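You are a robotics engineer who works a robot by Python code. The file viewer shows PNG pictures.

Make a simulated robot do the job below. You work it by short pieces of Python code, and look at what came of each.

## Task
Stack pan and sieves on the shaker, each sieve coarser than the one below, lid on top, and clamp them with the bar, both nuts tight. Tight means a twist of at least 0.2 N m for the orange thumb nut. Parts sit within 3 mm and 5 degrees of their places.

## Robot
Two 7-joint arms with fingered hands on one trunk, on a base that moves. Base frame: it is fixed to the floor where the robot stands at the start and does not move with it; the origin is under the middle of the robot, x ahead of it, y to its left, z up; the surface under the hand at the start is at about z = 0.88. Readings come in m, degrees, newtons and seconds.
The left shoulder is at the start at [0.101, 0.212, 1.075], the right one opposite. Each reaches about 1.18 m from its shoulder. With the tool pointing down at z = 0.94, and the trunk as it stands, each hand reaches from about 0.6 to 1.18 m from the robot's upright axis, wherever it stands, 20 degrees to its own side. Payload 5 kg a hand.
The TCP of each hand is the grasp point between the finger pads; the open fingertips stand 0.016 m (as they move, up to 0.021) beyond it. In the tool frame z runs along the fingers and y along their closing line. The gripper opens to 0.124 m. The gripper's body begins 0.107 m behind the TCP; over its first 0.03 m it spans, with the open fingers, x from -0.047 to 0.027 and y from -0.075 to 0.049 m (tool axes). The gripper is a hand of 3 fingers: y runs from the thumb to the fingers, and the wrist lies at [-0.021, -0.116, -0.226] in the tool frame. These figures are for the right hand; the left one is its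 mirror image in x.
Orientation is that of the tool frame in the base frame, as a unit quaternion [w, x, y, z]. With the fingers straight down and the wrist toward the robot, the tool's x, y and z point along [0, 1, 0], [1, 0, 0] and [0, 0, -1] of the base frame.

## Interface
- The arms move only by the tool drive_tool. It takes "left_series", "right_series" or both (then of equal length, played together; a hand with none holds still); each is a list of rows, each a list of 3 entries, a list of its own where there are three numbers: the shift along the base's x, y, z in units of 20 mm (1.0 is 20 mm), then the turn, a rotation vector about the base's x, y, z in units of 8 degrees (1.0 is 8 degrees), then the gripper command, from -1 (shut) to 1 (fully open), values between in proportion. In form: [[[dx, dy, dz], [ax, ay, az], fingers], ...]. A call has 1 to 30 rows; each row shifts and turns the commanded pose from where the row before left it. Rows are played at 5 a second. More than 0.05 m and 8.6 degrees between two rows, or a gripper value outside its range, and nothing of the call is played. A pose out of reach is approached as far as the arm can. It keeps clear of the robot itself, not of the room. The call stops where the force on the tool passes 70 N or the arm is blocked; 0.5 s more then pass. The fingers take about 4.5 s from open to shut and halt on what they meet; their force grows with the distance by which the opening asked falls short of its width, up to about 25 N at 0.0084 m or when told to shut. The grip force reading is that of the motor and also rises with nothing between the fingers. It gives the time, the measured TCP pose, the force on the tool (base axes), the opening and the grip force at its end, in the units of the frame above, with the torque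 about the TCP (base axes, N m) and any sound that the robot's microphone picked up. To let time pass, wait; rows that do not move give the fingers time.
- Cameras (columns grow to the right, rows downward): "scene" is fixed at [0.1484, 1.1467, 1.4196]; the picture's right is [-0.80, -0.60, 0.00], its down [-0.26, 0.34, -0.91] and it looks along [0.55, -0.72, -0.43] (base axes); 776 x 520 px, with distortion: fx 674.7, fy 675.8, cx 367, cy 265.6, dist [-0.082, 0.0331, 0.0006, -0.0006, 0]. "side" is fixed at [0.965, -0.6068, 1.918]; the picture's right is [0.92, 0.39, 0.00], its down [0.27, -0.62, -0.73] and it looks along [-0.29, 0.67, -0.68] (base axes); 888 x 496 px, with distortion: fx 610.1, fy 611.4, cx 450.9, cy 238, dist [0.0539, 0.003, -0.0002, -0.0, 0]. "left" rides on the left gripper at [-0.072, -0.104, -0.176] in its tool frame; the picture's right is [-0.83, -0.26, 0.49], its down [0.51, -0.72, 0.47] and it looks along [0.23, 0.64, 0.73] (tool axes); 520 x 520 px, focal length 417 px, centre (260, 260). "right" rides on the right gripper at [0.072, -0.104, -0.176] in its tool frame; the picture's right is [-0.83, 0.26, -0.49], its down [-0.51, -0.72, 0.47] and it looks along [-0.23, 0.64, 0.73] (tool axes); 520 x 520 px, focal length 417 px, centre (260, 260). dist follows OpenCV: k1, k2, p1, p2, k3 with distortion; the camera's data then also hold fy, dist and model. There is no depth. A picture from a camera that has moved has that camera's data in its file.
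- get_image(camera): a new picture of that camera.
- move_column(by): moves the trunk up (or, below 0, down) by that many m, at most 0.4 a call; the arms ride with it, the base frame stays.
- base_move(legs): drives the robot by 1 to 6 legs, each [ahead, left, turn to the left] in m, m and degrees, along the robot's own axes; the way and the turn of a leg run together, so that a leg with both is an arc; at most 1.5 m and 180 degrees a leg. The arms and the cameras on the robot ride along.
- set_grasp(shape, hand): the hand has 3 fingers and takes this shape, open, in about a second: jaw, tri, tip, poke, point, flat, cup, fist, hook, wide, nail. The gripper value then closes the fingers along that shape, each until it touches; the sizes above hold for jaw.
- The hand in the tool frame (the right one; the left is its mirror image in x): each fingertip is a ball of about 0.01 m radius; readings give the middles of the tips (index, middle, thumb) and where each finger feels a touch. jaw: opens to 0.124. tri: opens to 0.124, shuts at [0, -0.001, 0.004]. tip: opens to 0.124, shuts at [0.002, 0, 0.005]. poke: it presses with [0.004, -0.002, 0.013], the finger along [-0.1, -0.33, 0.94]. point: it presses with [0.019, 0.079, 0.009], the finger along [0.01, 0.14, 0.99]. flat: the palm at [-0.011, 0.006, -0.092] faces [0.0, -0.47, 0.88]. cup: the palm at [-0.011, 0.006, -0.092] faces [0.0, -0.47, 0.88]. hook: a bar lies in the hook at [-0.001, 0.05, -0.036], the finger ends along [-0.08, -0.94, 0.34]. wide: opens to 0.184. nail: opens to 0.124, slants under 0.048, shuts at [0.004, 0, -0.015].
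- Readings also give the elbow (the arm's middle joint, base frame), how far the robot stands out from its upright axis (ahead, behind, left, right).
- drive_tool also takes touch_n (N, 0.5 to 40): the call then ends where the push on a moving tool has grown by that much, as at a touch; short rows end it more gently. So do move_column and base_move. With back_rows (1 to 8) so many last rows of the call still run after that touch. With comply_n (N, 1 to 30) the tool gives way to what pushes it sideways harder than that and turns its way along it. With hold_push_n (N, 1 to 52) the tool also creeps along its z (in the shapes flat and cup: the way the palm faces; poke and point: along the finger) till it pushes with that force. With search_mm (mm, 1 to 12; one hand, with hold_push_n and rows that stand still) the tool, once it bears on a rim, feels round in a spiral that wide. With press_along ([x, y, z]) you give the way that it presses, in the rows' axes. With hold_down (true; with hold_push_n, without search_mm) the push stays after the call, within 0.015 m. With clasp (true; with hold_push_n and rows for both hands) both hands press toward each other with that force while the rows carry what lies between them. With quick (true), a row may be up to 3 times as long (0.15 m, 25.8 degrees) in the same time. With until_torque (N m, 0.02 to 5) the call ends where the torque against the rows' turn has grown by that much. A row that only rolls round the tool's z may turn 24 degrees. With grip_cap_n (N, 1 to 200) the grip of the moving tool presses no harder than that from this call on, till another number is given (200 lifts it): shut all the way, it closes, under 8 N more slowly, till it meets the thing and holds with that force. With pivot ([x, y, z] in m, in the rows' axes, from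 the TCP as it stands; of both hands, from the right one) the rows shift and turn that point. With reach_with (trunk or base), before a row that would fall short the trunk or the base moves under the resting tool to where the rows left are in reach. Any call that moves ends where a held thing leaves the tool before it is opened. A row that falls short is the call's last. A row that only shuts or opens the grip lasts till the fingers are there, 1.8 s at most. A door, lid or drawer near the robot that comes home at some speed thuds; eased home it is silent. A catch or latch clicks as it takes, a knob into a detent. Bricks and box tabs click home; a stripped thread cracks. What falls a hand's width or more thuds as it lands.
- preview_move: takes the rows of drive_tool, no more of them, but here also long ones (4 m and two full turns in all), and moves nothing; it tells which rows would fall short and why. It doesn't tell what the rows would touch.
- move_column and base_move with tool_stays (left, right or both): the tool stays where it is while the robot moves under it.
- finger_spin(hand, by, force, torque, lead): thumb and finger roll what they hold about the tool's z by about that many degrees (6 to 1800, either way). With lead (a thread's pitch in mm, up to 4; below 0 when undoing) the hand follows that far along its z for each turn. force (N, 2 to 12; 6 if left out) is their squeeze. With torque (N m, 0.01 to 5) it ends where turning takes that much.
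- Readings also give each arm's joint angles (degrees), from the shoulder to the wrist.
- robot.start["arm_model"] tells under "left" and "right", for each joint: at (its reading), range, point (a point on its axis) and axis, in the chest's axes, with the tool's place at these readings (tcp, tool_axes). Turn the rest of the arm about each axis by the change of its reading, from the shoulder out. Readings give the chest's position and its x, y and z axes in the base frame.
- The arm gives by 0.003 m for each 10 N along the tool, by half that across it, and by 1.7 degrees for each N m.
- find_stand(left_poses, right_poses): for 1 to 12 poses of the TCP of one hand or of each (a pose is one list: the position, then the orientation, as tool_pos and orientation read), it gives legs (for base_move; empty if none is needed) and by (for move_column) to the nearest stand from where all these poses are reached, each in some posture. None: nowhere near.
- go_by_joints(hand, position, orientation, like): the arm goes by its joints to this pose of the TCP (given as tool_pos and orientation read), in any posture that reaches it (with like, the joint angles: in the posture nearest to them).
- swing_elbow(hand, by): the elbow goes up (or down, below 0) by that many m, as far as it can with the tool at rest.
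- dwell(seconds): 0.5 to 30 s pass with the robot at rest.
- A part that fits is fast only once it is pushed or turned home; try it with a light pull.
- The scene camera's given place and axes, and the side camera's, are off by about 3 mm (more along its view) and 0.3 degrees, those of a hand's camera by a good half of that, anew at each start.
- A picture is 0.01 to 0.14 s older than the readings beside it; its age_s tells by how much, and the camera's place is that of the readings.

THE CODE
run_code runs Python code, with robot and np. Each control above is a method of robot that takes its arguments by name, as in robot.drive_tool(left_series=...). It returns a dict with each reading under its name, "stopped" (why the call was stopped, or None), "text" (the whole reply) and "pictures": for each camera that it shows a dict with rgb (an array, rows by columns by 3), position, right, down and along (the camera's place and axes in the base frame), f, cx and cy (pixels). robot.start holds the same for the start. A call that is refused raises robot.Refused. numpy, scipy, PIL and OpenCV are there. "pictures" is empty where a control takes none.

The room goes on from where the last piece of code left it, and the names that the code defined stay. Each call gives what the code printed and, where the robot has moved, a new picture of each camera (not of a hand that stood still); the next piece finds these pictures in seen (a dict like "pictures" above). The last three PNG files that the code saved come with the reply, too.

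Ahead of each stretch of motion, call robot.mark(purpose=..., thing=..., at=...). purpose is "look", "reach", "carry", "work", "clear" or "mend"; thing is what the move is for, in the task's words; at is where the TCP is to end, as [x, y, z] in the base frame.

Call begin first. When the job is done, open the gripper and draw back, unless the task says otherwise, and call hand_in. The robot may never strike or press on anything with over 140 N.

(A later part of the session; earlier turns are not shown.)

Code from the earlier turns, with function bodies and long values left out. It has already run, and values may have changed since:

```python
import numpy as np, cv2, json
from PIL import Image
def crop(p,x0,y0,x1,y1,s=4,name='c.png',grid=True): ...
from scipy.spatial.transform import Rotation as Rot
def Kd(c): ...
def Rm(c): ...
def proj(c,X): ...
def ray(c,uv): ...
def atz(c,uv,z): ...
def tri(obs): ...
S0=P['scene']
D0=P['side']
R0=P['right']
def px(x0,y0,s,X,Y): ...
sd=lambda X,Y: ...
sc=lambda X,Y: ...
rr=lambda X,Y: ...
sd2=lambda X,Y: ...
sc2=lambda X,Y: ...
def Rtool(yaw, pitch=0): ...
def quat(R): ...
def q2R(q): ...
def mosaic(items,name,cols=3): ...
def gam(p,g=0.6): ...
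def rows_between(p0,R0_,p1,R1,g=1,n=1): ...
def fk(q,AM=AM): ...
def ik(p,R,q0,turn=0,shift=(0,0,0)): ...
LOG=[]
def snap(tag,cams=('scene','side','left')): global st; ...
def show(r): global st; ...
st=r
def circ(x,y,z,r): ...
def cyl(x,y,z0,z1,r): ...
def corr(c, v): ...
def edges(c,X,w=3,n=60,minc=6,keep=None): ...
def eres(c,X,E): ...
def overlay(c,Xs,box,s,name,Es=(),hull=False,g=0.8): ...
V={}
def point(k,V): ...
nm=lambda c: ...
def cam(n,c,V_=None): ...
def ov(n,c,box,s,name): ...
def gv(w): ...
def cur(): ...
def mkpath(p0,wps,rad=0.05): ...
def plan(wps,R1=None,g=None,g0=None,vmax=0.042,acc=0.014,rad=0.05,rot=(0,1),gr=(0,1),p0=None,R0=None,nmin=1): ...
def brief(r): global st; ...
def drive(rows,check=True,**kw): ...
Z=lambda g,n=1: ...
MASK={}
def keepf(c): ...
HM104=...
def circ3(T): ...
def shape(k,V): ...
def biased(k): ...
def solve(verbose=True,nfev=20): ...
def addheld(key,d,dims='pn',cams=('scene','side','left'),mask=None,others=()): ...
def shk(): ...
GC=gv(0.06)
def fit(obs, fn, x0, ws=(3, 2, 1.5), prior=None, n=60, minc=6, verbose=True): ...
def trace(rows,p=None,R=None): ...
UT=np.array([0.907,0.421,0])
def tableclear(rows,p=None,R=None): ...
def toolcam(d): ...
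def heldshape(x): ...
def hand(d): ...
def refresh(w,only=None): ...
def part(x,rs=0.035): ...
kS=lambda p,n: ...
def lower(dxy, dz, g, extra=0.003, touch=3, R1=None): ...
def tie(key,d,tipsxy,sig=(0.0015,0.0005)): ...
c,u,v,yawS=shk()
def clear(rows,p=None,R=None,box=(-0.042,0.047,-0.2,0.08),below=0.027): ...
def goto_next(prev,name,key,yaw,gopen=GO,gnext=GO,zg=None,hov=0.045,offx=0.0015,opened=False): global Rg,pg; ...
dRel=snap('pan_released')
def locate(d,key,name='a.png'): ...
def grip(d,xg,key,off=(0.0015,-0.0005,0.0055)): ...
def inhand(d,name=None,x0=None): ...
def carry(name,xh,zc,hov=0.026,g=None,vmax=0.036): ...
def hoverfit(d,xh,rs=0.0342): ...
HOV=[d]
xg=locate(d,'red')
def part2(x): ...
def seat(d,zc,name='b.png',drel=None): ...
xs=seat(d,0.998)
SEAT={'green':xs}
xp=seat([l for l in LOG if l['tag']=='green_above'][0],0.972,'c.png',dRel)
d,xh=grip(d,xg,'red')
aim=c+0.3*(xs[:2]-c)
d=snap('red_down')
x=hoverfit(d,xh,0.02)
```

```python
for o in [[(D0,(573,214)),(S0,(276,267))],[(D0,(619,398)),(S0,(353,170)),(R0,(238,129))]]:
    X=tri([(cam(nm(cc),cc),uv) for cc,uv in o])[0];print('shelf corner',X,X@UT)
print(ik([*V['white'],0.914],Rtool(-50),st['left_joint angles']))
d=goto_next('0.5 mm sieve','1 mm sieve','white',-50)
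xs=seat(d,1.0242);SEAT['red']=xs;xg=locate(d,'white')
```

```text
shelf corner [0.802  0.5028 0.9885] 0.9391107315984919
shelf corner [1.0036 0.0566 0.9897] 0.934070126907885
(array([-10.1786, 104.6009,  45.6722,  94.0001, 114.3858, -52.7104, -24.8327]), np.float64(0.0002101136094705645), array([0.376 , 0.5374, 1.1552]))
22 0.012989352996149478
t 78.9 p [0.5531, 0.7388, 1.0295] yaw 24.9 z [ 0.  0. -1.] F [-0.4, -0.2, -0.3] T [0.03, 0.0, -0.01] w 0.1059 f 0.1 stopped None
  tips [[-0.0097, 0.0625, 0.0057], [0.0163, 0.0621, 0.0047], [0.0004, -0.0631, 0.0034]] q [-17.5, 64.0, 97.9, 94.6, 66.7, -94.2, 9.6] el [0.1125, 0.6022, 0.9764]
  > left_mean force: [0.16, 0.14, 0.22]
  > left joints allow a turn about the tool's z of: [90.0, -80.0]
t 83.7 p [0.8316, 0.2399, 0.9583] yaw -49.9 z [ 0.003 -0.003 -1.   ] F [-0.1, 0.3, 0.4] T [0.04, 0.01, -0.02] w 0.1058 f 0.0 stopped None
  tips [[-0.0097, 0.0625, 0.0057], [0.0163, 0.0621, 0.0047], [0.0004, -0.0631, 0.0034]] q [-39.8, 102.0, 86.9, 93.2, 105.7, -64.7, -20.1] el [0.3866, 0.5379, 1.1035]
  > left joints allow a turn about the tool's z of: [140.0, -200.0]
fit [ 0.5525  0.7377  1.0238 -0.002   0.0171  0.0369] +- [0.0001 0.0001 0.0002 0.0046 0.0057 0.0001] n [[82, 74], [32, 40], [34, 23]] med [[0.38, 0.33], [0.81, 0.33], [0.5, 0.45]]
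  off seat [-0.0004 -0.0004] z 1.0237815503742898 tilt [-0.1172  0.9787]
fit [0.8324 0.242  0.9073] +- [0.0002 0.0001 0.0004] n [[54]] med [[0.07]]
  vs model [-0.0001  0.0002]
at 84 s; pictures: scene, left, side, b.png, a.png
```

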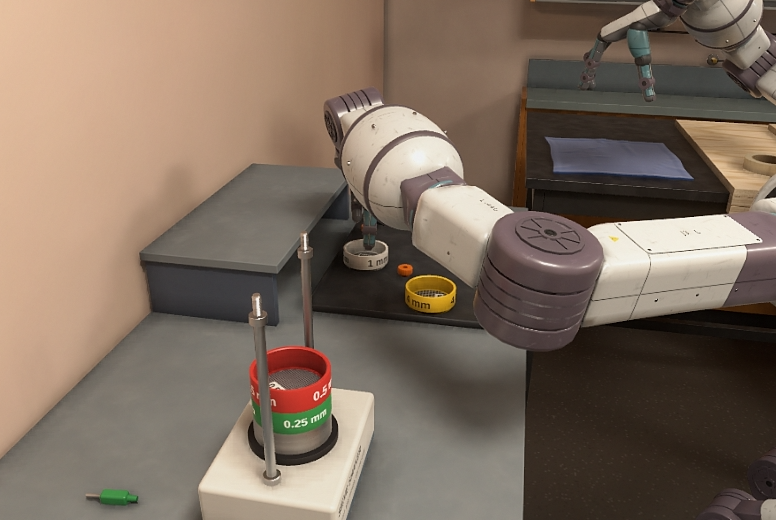

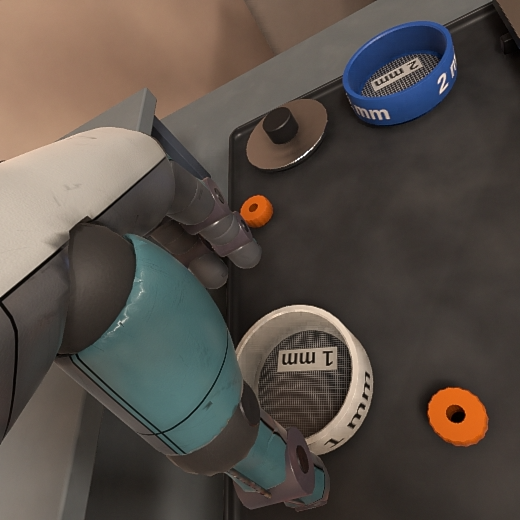

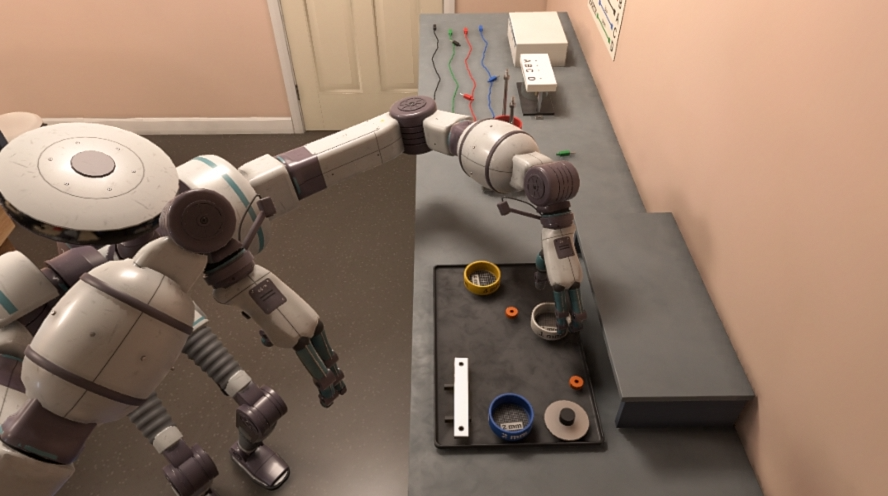

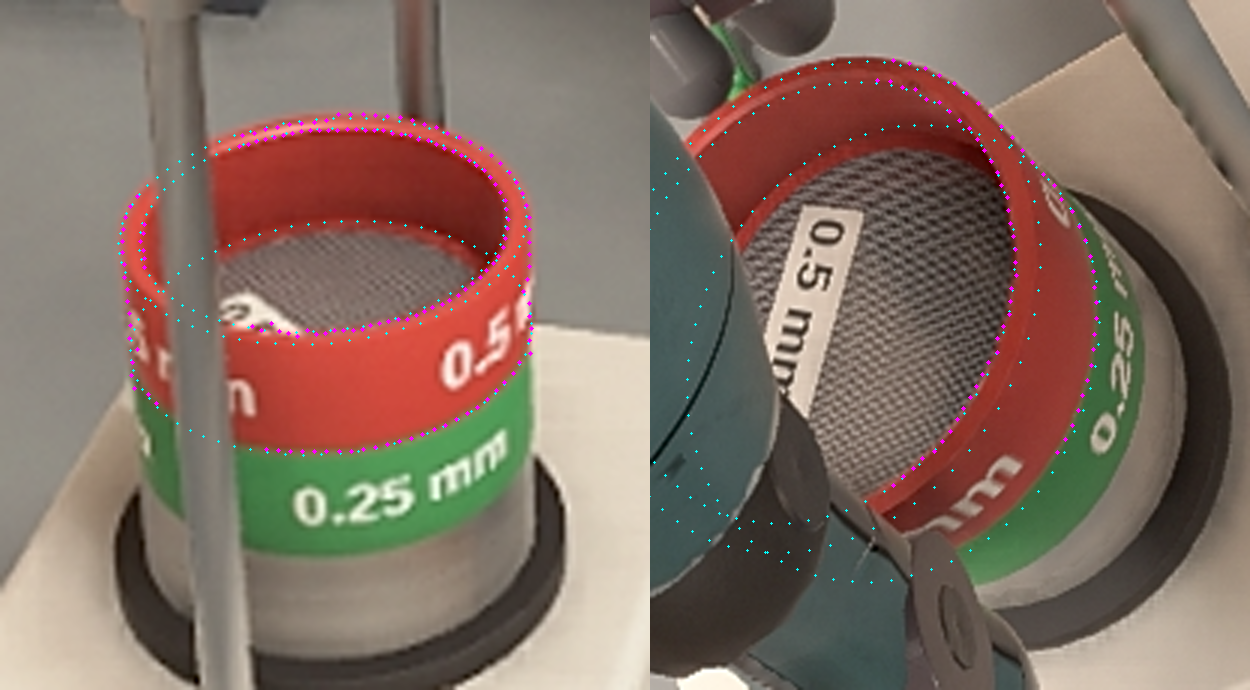

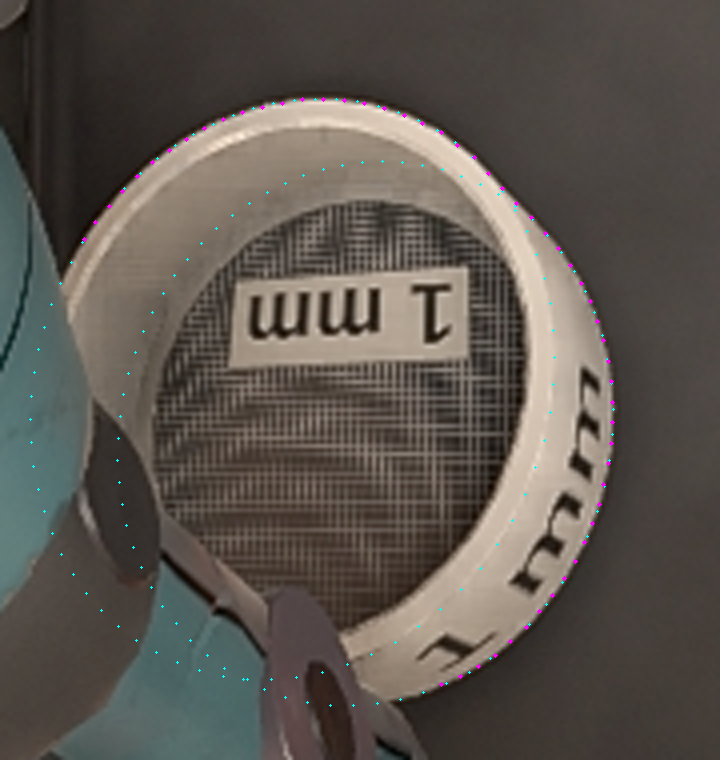

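```python
def carry(name,xh,zc,hov=0.022,g=None,vmax=0.034,rot=(0.18,0.68),ztop=1.215):
    p,R=cur();RS=Rtool(yawS);g=GC if g is None else g
    tgt=np.r_[c,zc]-RS@xh[:3]+[0.0003,0.0005,0.001];top=np.r_[tgt[:2],ztop]
    dirv=p-top;dirv[2]=0;dirv/=np.linalg.norm(dirv)
    while True:
        rows=plan([p+[0,0,0.13],top+0.2*dirv,top,tgt+[0,0,hov]],RS,g=g,rad=[0.07,0.08,0.04],rot=rot,vmax=vmax,acc=0.010)
        if len(rows)<=30: break
        vmax+=0.001
    print(len(rows),vmax,clear(rows));assert clear(rows)>0.008
    robot.mark(purpose='carry',thing=name,at=tgt.tolist())
    r=drive(rows);assert r['stopped'] is None;return snap(name+'_hover')
d,xh=grip(d,xg,'white')
assert len(st['left_touch'])==3 and 0.071<st['left_gripper_width']<0.078 and -0.0012<xh[0]<0.0035
d=carry('1 mm sieve',xh,1.050);HOV.append(d);x=hoverfit(d,xh,0.033)
```

```text
t 86.4 p [0.8308, 0.2413, 0.9144] yaw -50.4 z [-0.001 -0.004 -1.   ] F [-0.2, -0.1, 0.0] T [-0.01, -0.05, 0.0] w 0.0731 f 14.8 stopped None
  tips [[-0.0089, 0.0462, 0.0059], [0.016, 0.0456, 0.0053], [0.0005, -0.049, 0.0029]] q [-44.0, 101.1, 86.7, 94.0, 105.3, -60.7, -21.8] el [0.3791, 0.5422, 1.0951]
  > left_mean force: [-0.18, -0.14, 0.12]
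  > left_touch: [[-0.0076, 0.0393, 0.005], [0.0144, 0.0385, 0.0045], [0.0001, -0.0403, 0.004]]
  > left joints allow a turn about the tool's z of: [150.0, -190.0]
fit [ 0.0015 -0.0008  0.0062 -0.0002 -0.0009] +- [0.0001 0.0004 0.0008 0.0239 0.0117] n [[39]] med [[0.08]]
   tips centre [ 0.0024 -0.0007] tilt deg [-0.0098 -0.0487]
28 0.034 0.014763187975797731
t 92.4 p [0.5552, 0.7388, 1.0778] yaw 25.6 z [-0.003  0.002 -1.   ] F [0.0, 0.1, -0.1] T [0.02, 0.05, -0.02] w 0.0727 f 15.0 stopped None
  tips [[-0.0095, 0.0446, 0.0053], [0.016, 0.0456, 0.0053], [0.0005, -0.049, 0.0029]] q [-16.2, 68.1, 101.6, 92.1, 65.2, -99.5, 9.3] el [0.1423, 0.6055, 0.9972]
  > left_touch: [[-0.0067, 0.0382, 0.0049], [0.0136, 0.0379, 0.0044], [0.001, -0.0421, 0.0044]]
  > left joints allow a turn about the tool's z of: [80.0, -70.0]
fit [ 0.5539  0.7387  1.0716 -0.0108 -0.0074] +- [0.0002 0.0001 0.0002 0.0098 0.0108] n [[38], [60], [38]] med [[0.3], [0.27], [0.42]]
  by hand [0.5545 0.7391 1.0711] off seat [0.001  0.0006] tilt [-0.6164 -0.4252]
at 92 s; pictures: scene, left, side, a.png
```

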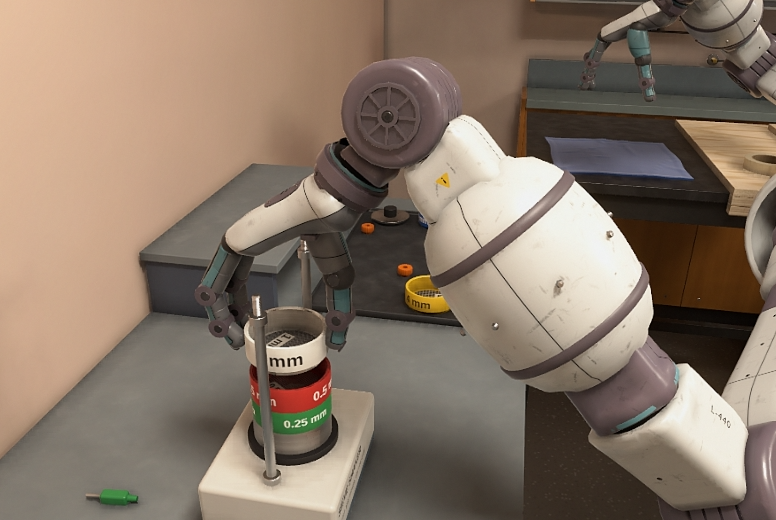

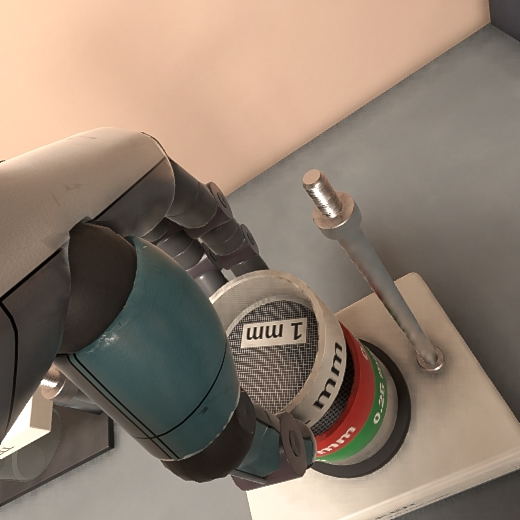

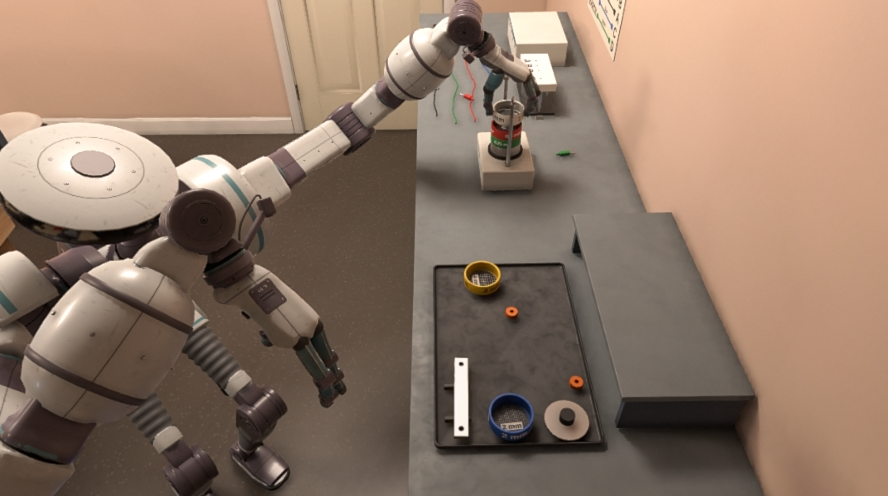

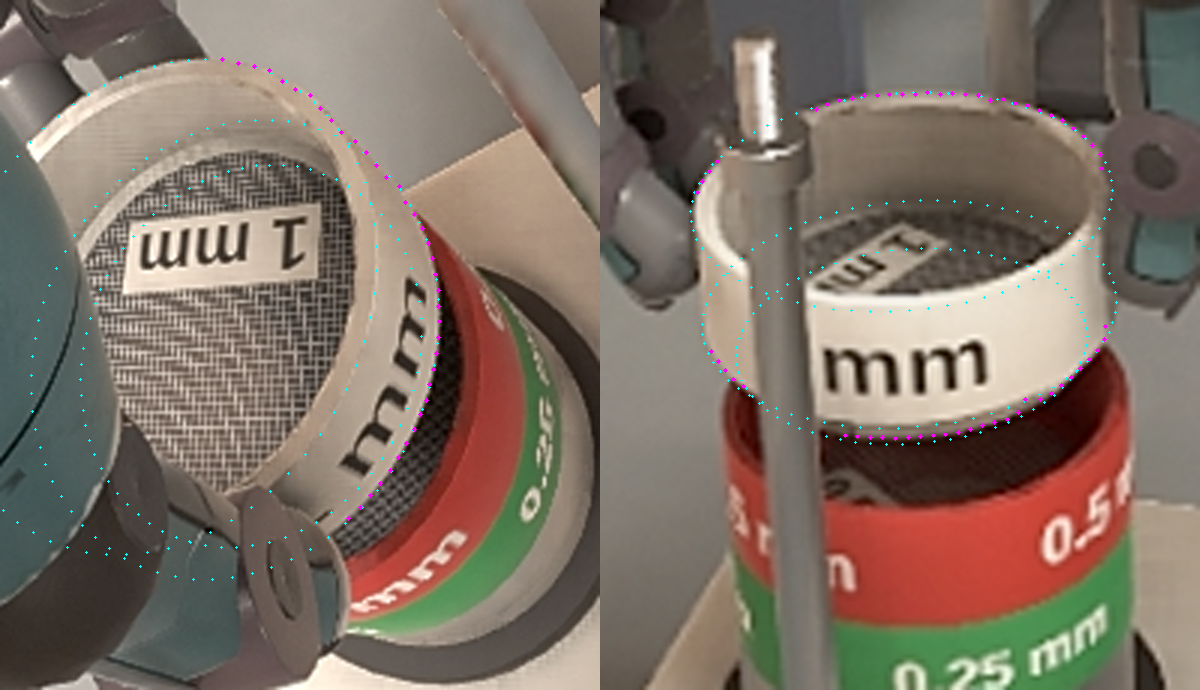

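```python
aim=c+0.4*(xs[:2]-c)
lower(aim-x[:2],x[2]-1.050,GC,extra=0.002);d=snap('white_down');x=hoverfit(d,xh,0.02)
print(V['blue'],V['knob'],V['holeL'],V['holeR'])
```

```text
t 94.6 p [0.5546, 0.7373, 1.0572] yaw 25.6 z [-0.002  0.001 -1.   ] F [0.0, 0.6, 1.0] T [0.03, 0.01, 0.0] w 0.0727 f 15.3 stopped stopped in row 7 (left hand): the force on the tool changed by as much as was asked; the commanded pose now lies on the row's line, as far along as the tool got
  tips [[-0.0095, 0.0446, 0.0053], [0.016, 0.0456, 0.0053], [0.0005, -0.049, 0.0029]] q [-15.8, 66.2, 99.4, 93.5, 65.4, -97.7, 9.6] el [0.1299, 0.6037, 0.982]
  > left_touch: [[-0.0071, 0.0393, 0.0049], [0.0132, 0.0388, 0.0055], [0.0011, -0.0415, 0.0044]]
  > left joints allow a turn about the tool's z of: [80.0, -70.0]
  > stopped in row 7 (left hand): the force on the tool changed by as much as was asked; the commanded pose now lies on the row's line, as far along as the tool got
  sank 0.020600000000000174 expected 0.021550304344749804
fit [0.5522 0.7371 1.0501 0.0064 0.0104] +- [0.0002 0.0001 0.0002 0.0087 0.0103] n [[39], [56], [36]] med [[0.16], [0.24], [0.5]]
  by hand [0.5524 0.7374 1.0496] off seat [-0.0007 -0.001 ] tilt [0.3649 0.595 ]
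[ 0.8276 -0.0055] [0.9236 0.0344] [0.6997 0.0644] [ 0.7532 -0.065 ]
at 95 s; pictures: scene, left, side, a.png
```

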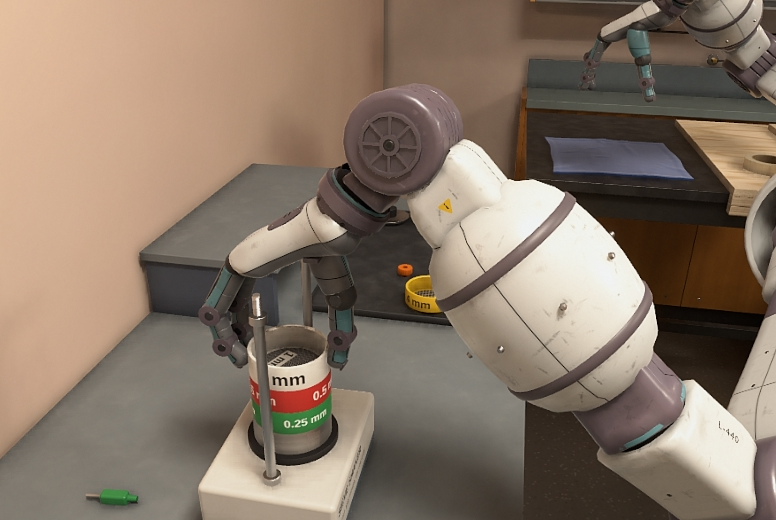

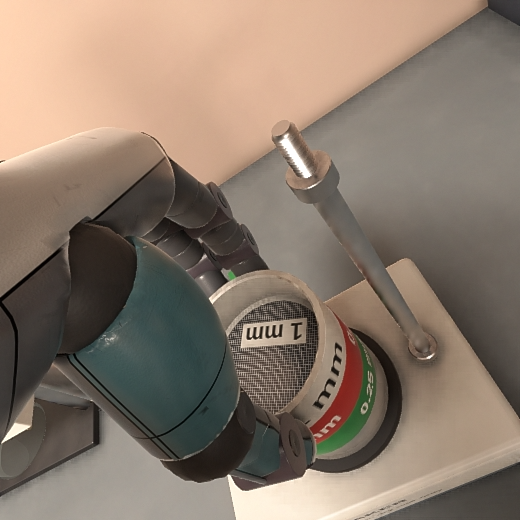

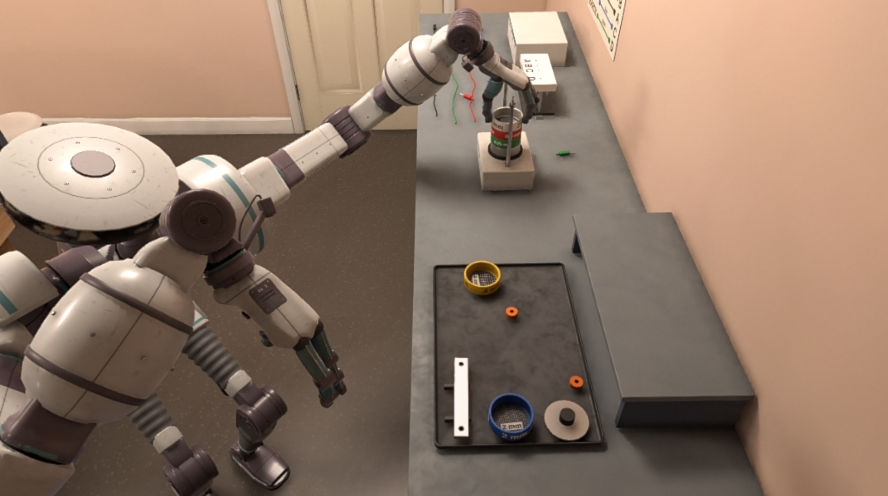

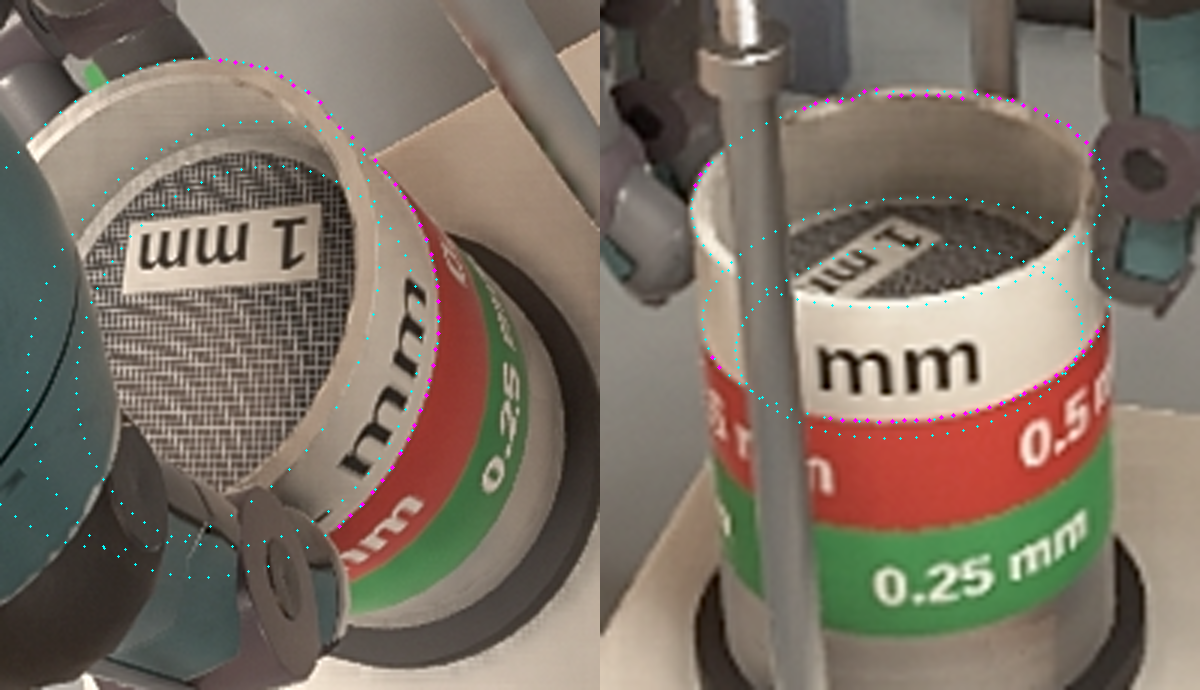

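```python
d=goto_next('1 mm sieve','2 mm sieve','blue',-30)
xs=seat(d,1.050);SEAT['white']=xs;xg=locate(d,'blue')
```

```text
26 0.010870724683395672
t 96.0 p [0.5546, 0.7373, 1.057] yaw 25.6 z [-0.002  0.001 -1.   ] F [0.6, -0.4, 0.3] T [-0.02, 0.04, -0.01] w 0.1042 f 0.0 stopped None
  tips [[-0.0094, 0.0609, 0.0051], [0.0163, 0.0617, 0.0049], [-0.0003, -0.0624, 0.0039]] q [-15.8, 66.2, 99.4, 93.5, 65.4, -97.7, 9.6] el [0.1299, 0.6037, 0.982]
  > left_mean force: [-0.04, 0.21, 0.5]
  > left joints allow a turn about the tool's z of: [80.0, -70.0]
t 101.7 p [0.8268, -0.0075, 0.9588] yaw -30.3 z [-0.005  0.001 -1.   ] F [0.7, 0.1, 1.2] T [-0.04, -0.01, 0.03] w 0.1043 f 0.0 stopped None
  tips [[-0.0094, 0.0609, 0.0051], [0.0163, 0.0617, 0.0049], [-0.0003, -0.0624, 0.0039]] q [-42.8, 120.5, 89.7, 104.6, 77.4, -65.9, 34.7] el [0.4972, 0.4374, 1.1267]
  > left joints allow a turn about the tool's z of: [140.0, -120.0]
fit [ 0.5519  0.7372  1.05    0.0163 -0.005   0.0367] +- [0.0001 0.0001 0.0001 0.0045 0.0053 0.0001] n [[82, 69], [37, 38], [36, 22]] med [[0.36, 0.2], [0.11, 0.22], [0.45, 0.44]]
  off seat [-0.001 -0.001] z 1.050001799163987 tilt [ 0.9334 -0.2874]
fit [ 0.8286 -0.0053  0.9073] +- [0.0002 0.0001 0.0004] n [[53]] med [[0.12]]
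  vs model [0.001  0.0002]
at 102 s; pictures: scene, left, side, b.png, a.png
```

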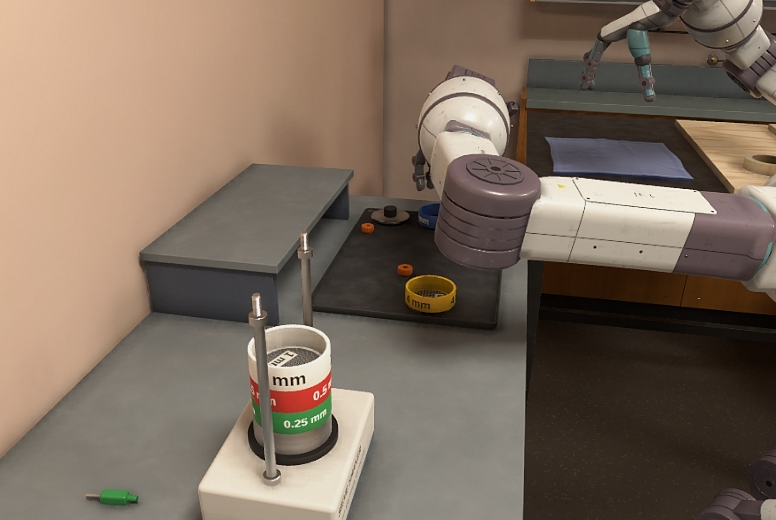

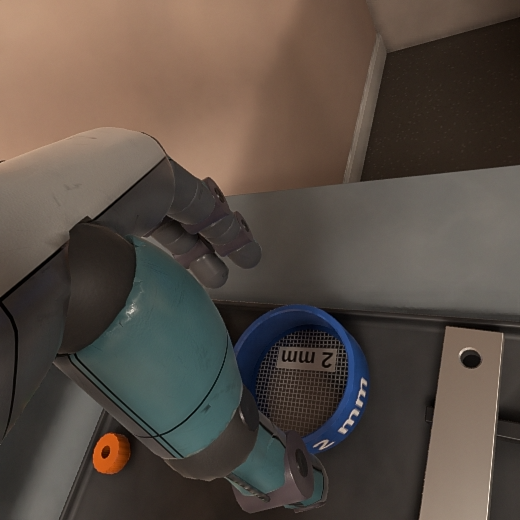

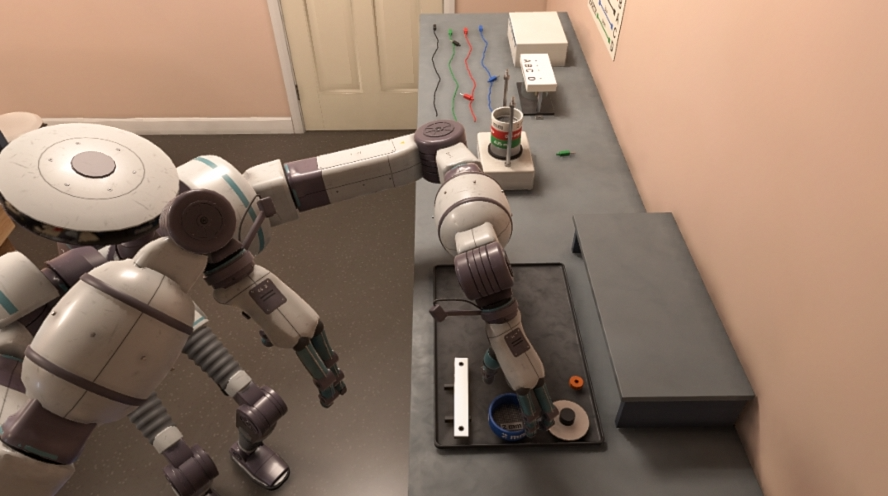

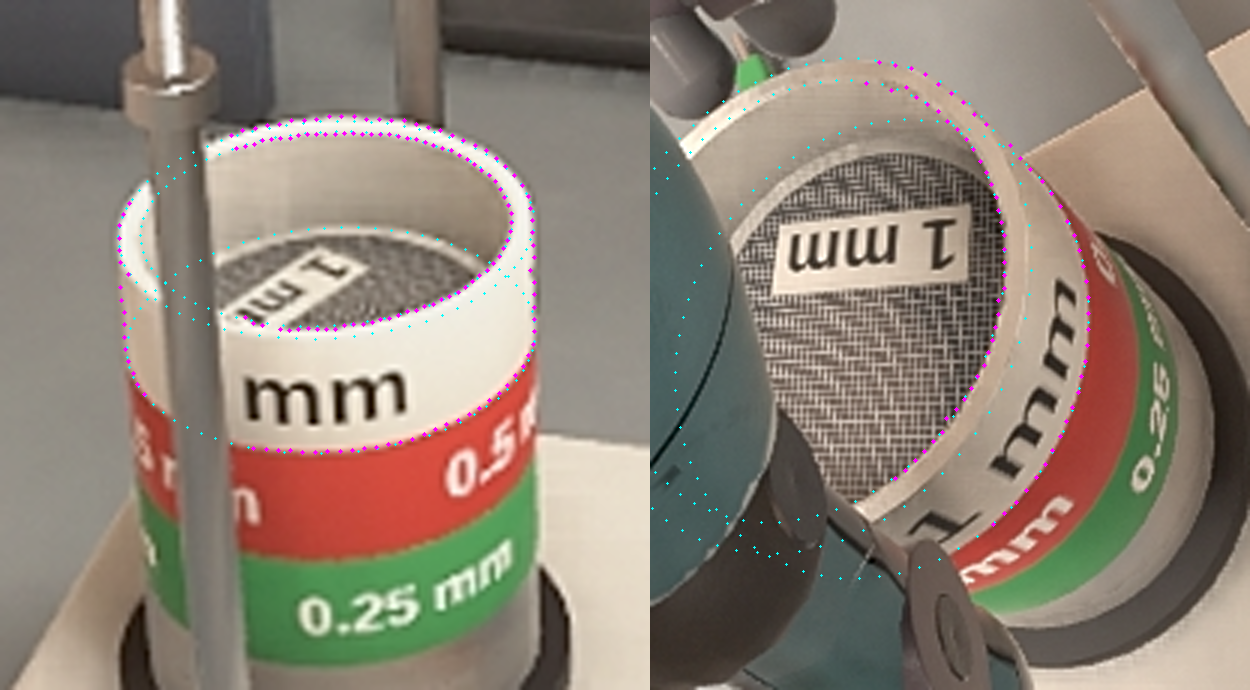

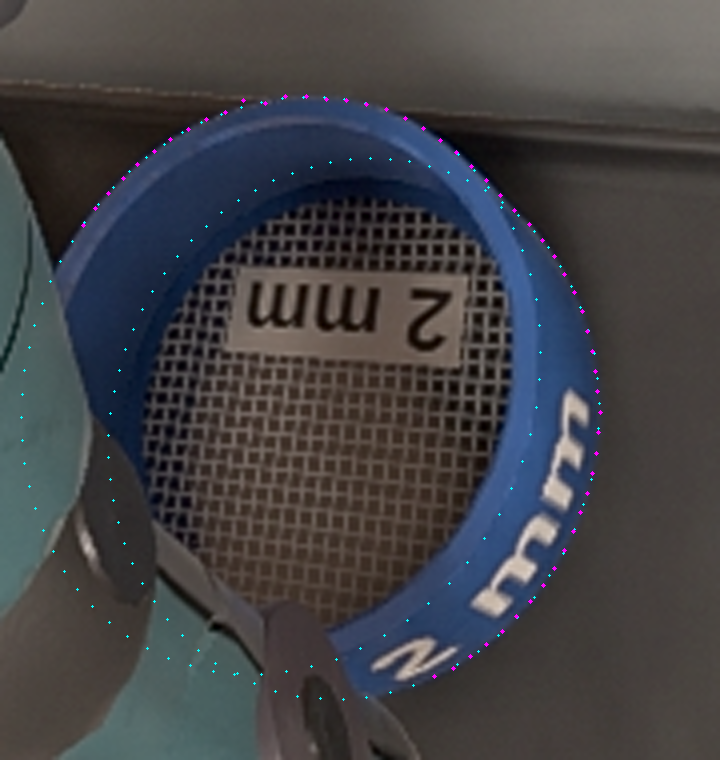

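```python
d,xh=grip(d,xg,'blue')
assert len(st['left_touch'])==3 and 0.071<st['left_gripper_width']<0.078 and -0.0012<xh[0]<0.0035
d=carry('2 mm sieve',xh,1.076,rot=(0.12,0.7));HOV.append(d);x=hoverfit(d,xh,0.033)
```

```text
t 104.7 p [0.8276, -0.0065, 0.9128] yaw -29.7 z [ 0.001 -0.006 -1.   ] F [-0.3, -0.6, -0.1] T [0.03, 0.0, -0.03] w 0.0738 f 15.1 stopped None
  tips [[-0.0091, 0.046, 0.0051], [0.0149, 0.0459, 0.0057], [-0.0001, -0.0481, 0.0037]] q [-47.0, 119.7, 88.7, 105.7, 73.2, -62.1, 36.7] el [0.4947, 0.4414, 1.1071]
  > left_mean force: [-0.04, -0.02, 0.07]
  > left_touch: [[-0.0071, 0.0386, 0.0055], [0.0118, 0.0386, 0.0052], [0.0004, -0.0401, 0.0049]]
  > left joints allow a turn about the tool's z of: [150.0, -120.0]
fit [ 0.0016 -0.0004  0.0053  0.0031  0.0128] +- [0.0002 0.0004 0.0008 0.0251 0.0115] n [[39]] med [[0.13]]
   tips centre [ 0.0027 -0.0004] tilt deg [0.1801 0.7334]
30 0.03900000000000001 0.011788748568858809
t 111.2 p [0.5552, 0.737, 1.1033] yaw 24.9 z [-0.006  0.006 -1.   ] F [-0.2, 0.1, -1.1] T [0.02, -0.02, -0.01] w 0.0716 f 14.7 stopped None
  tips [[-0.0091, 0.046, 0.0051], [0.016, 0.0464, 0.0052], [-0.0003, -0.0487, 0.0032]] q [-14.8, 70.5, 103.4, 90.3, 64.4, -102.6, 7.7] el [0.1597, 0.605, 1.0011]
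  > left_touch: [[-0.0073, 0.0391, 0.0055], [0.012, 0.038, 0.0058], [0.0008, -0.04, 0.0028]]
  > left joints allow a turn about the tool's z of: [70.0, -60.0]
fit [ 0.5528  0.7394  1.0999 -0.0046  0.0135] +- [0.0002 0.0001 0.0002 0.0098 0.0111] n [[39], [60], [39]] med [[0.21], [0.35], [0.42]]
  by hand [0.5538 0.7399 1.099 ] off seat [-0.0001  0.0013] tilt [-0.2653  0.776 ]
at 111 s; pictures: scene, left, side, a.png
```

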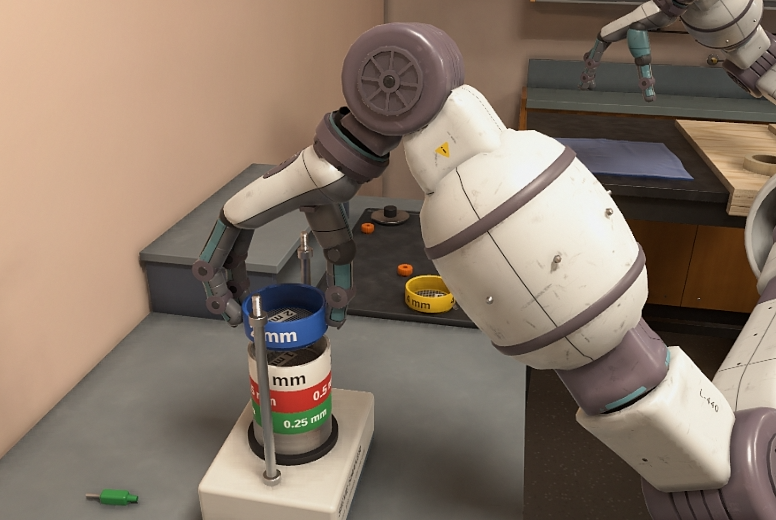

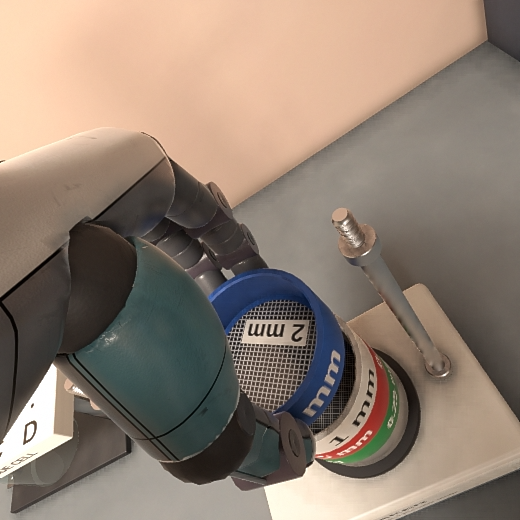

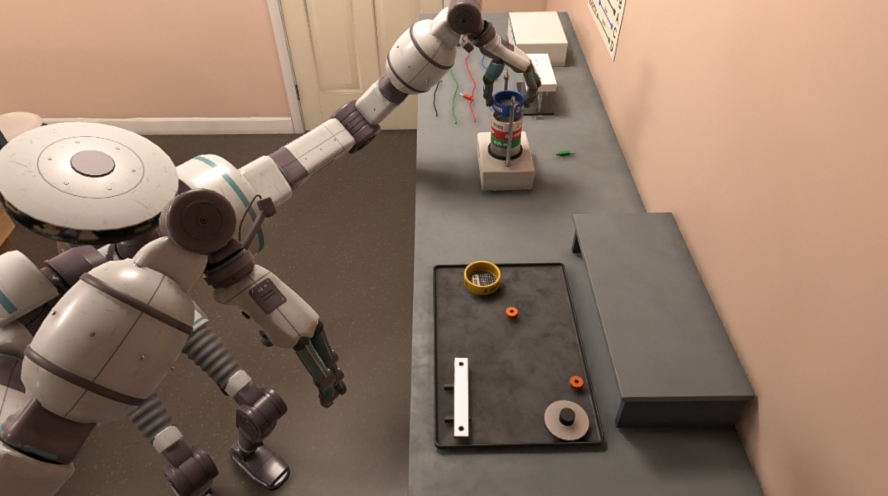

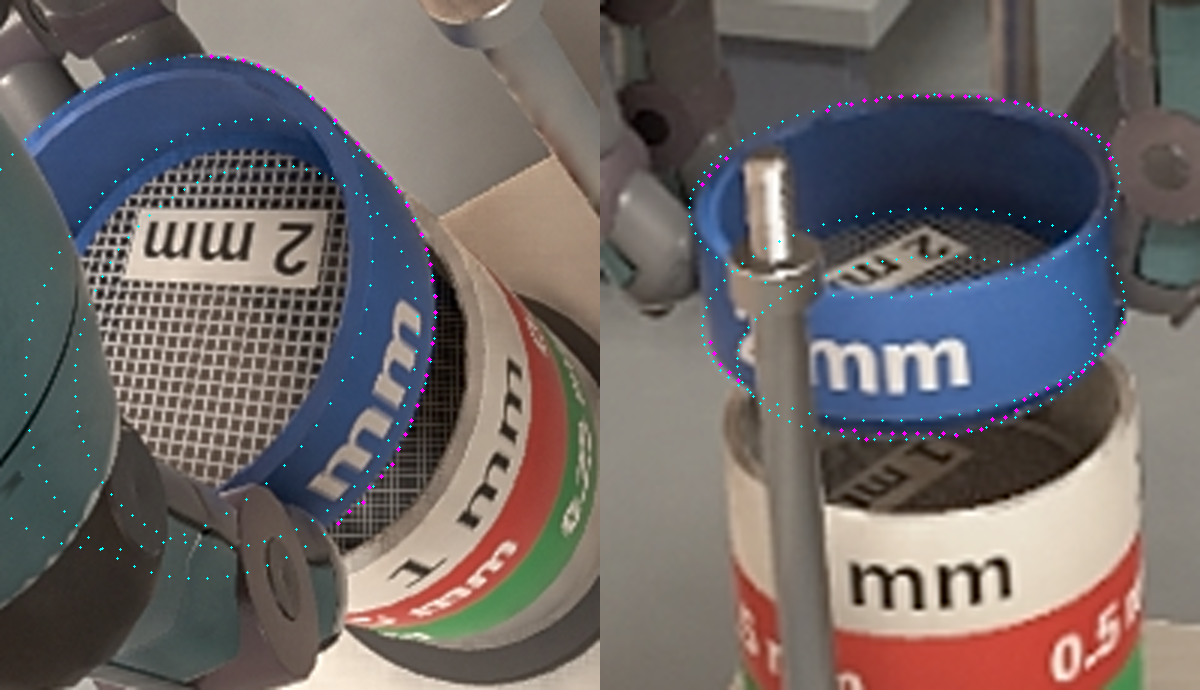

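```python
aim=c+0.3*(xs[:2]-c)
lower(aim-x[:2],x[2]-1.076,GC,extra=0.002);d=snap('blue_down');x=hoverfit(d,xh,0.02)
```

```text
t 113.4 p [0.5542, 0.7373, 1.0817] yaw 24.8 z [-0.004  0.005 -1.   ] F [-0.1, 0.4, 1.8] T [0.01, -0.06, 0.01] w 0.0714 f 15.0 stopped stopped in row 7 (left hand): the force on the tool changed by as much as was asked; the commanded pose now lies on the row's line, as far along as the tool got
  tips [[-0.0091, 0.046, 0.0051], [0.016, 0.0464, 0.0052], [0.0003, -0.0487, 0.0028]] q [-14.4, 68.3, 100.9, 92.1, 64.8, -100.4, 8.3] el [0.1457, 0.6038, 0.9909]
  > left_touch: [[-0.0071, 0.039, 0.0047], [0.0116, 0.0392, 0.0044], [-0.0001, -0.0408, 0.0028]]
  > left joints allow a turn about the tool's z of: [70.0, -70.0]
  > stopped in row 7 (left hand): the force on the tool changed by as much as was asked; the commanded pose now lies on the row's line, as far along as the tool got
  sank 0.02159999999999984 expected 0.023903676342809543
fit [0.5526 0.7364 1.0762 0.002  0.009 ] +- [0.0001 0.0001 0.0002 0.0086 0.0093] n [[39], [56], [36]] med [[0.12], [0.21], [0.53]]
  by hand [0.5531 0.7366 1.0753] off seat [-0.0003 -0.0017] tilt [0.1132 0.5137]
at 113 s; pictures: scene, left, side, a.png
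```

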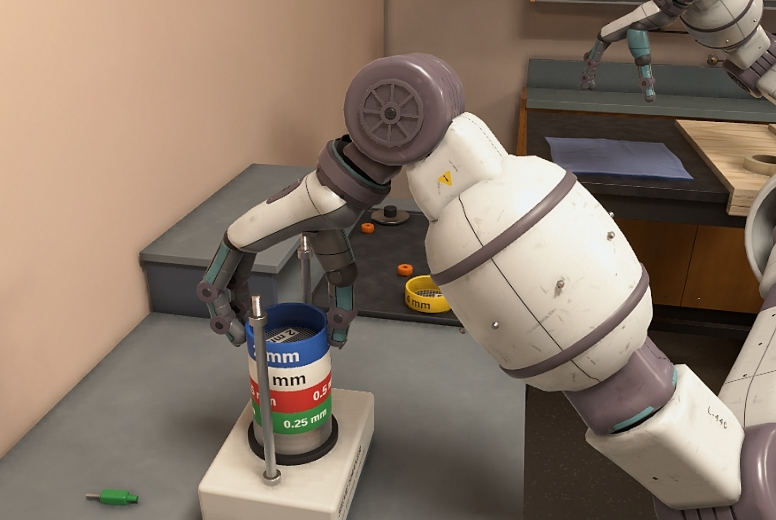

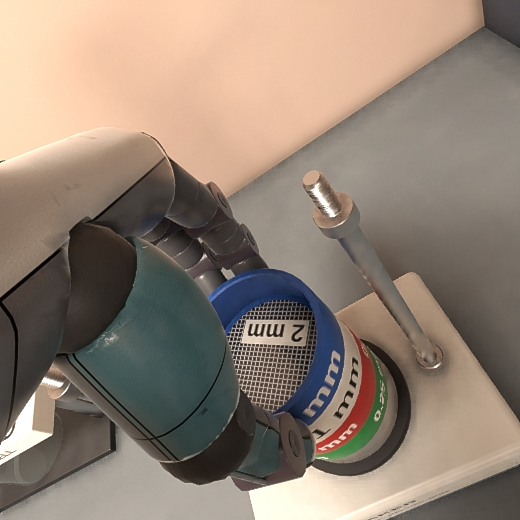

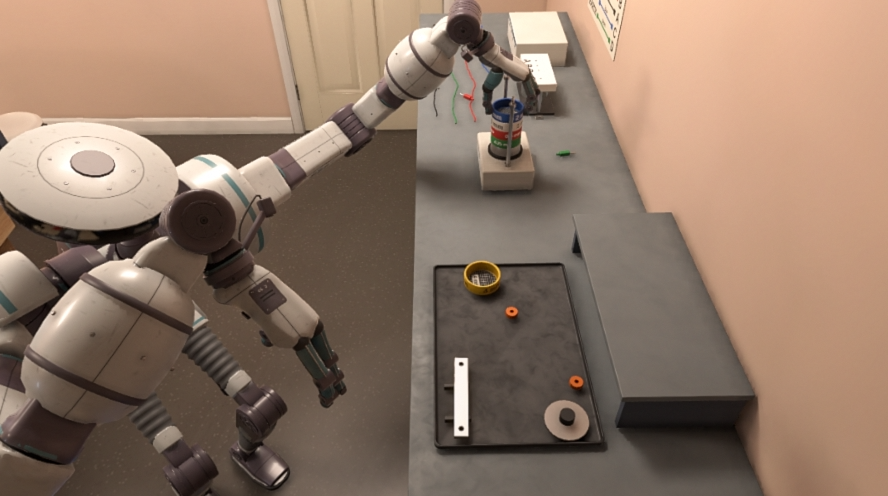

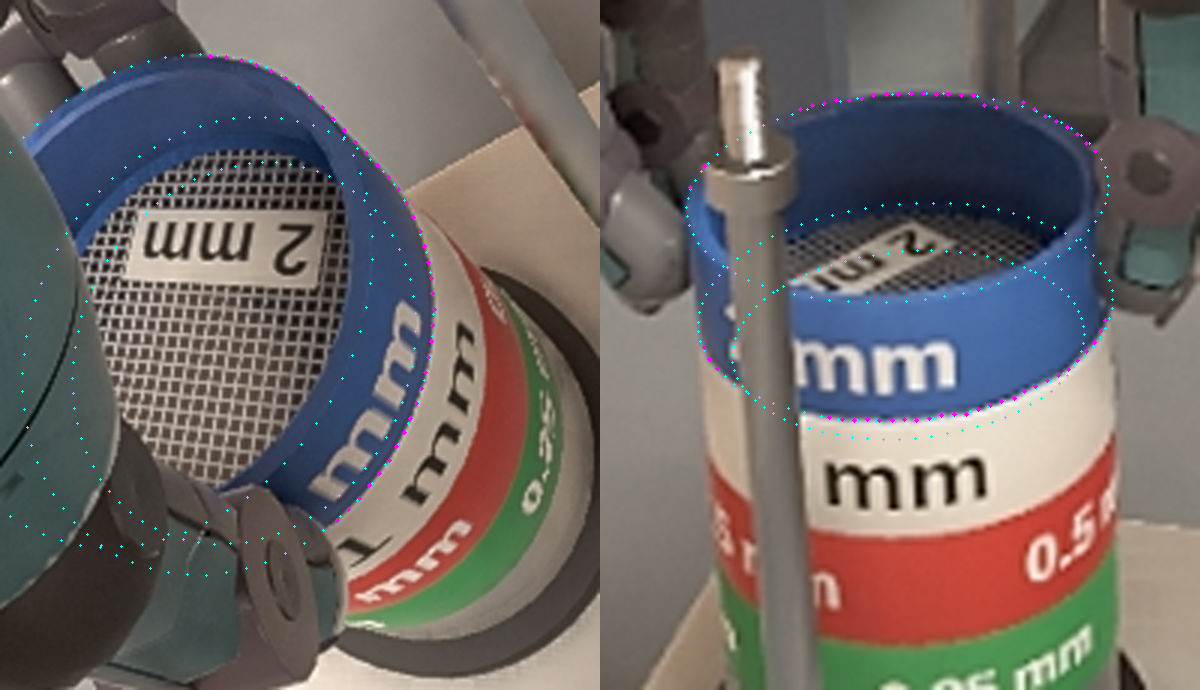

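```python
d=goto_next('2 mm sieve','4 mm sieve','yellow',10)
xs=seat(d,1.076);SEAT['blue']=xs;xg=locate(d,'yellow')
```

```text
19 0.012544795367302797
t 114.9 p [0.5543, 0.7374, 1.0813] yaw 24.8 z [-0.004  0.005 -1.   ] F [0.8, 0.0, -1.1] T [0.0, -0.01, 0.01] w 0.103 f 0.1 stopped None
  tips [[-0.0078, 0.0607, 0.0044], [0.0165, 0.0617, 0.0053], [-0.0005, -0.0633, 0.0029]] q [-14.4, 68.3, 100.9, 92.1, 64.8, -100.5, 8.3] el [0.1457, 0.6038, 0.9909]
  > left_mean force: [0.02, 0.2, 0.36]
  > left joints allow a turn about the tool's z of: [70.0, -70.0]
t 119.1 p [0.6547, 0.3018, 0.9564] yaw 10.3 z [-0.001  0.006 -1.   ] F [0.1, -0.1, 0.3] T [-0.01, 0.0, 0.01] w 0.1031 f 0.0 stopped None
  tips [[-0.0078, 0.0607, 0.0044], [0.0165, 0.0617, 0.0053], [-0.0005, -0.0633, 0.0029]] q [-31.5, 81.7, 85.8, 130.6, 67.5, -85.5, 56.9] el [0.2363, 0.5966, 1.0608]
  > left joints allow a turn about the tool's z of: [220.0, -50.0]
fit [0.5526 0.7365 1.0758 0.0006 0.0136 0.0361] +- [0.0001 0.0001 0.0001 0.0043 0.0052 0.0001] n [[83, 68], [38, 33], [37, 20]] med [[0.2, 0.26], [0.14, 0.54], [0.44, 0.39]]
  off seat [-0.0003 -0.0016] z 1.0758088625738549 tilt [0.0362 0.7791]
fit [0.6528 0.3022 0.907 ] +- [0.0002 0.0001 0.0004] n [[55]] med [[0.17]]
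  vs model [-0.0008 -0.0007]
at 119 s; pictures: scene, left, side, b.png, a.png
```

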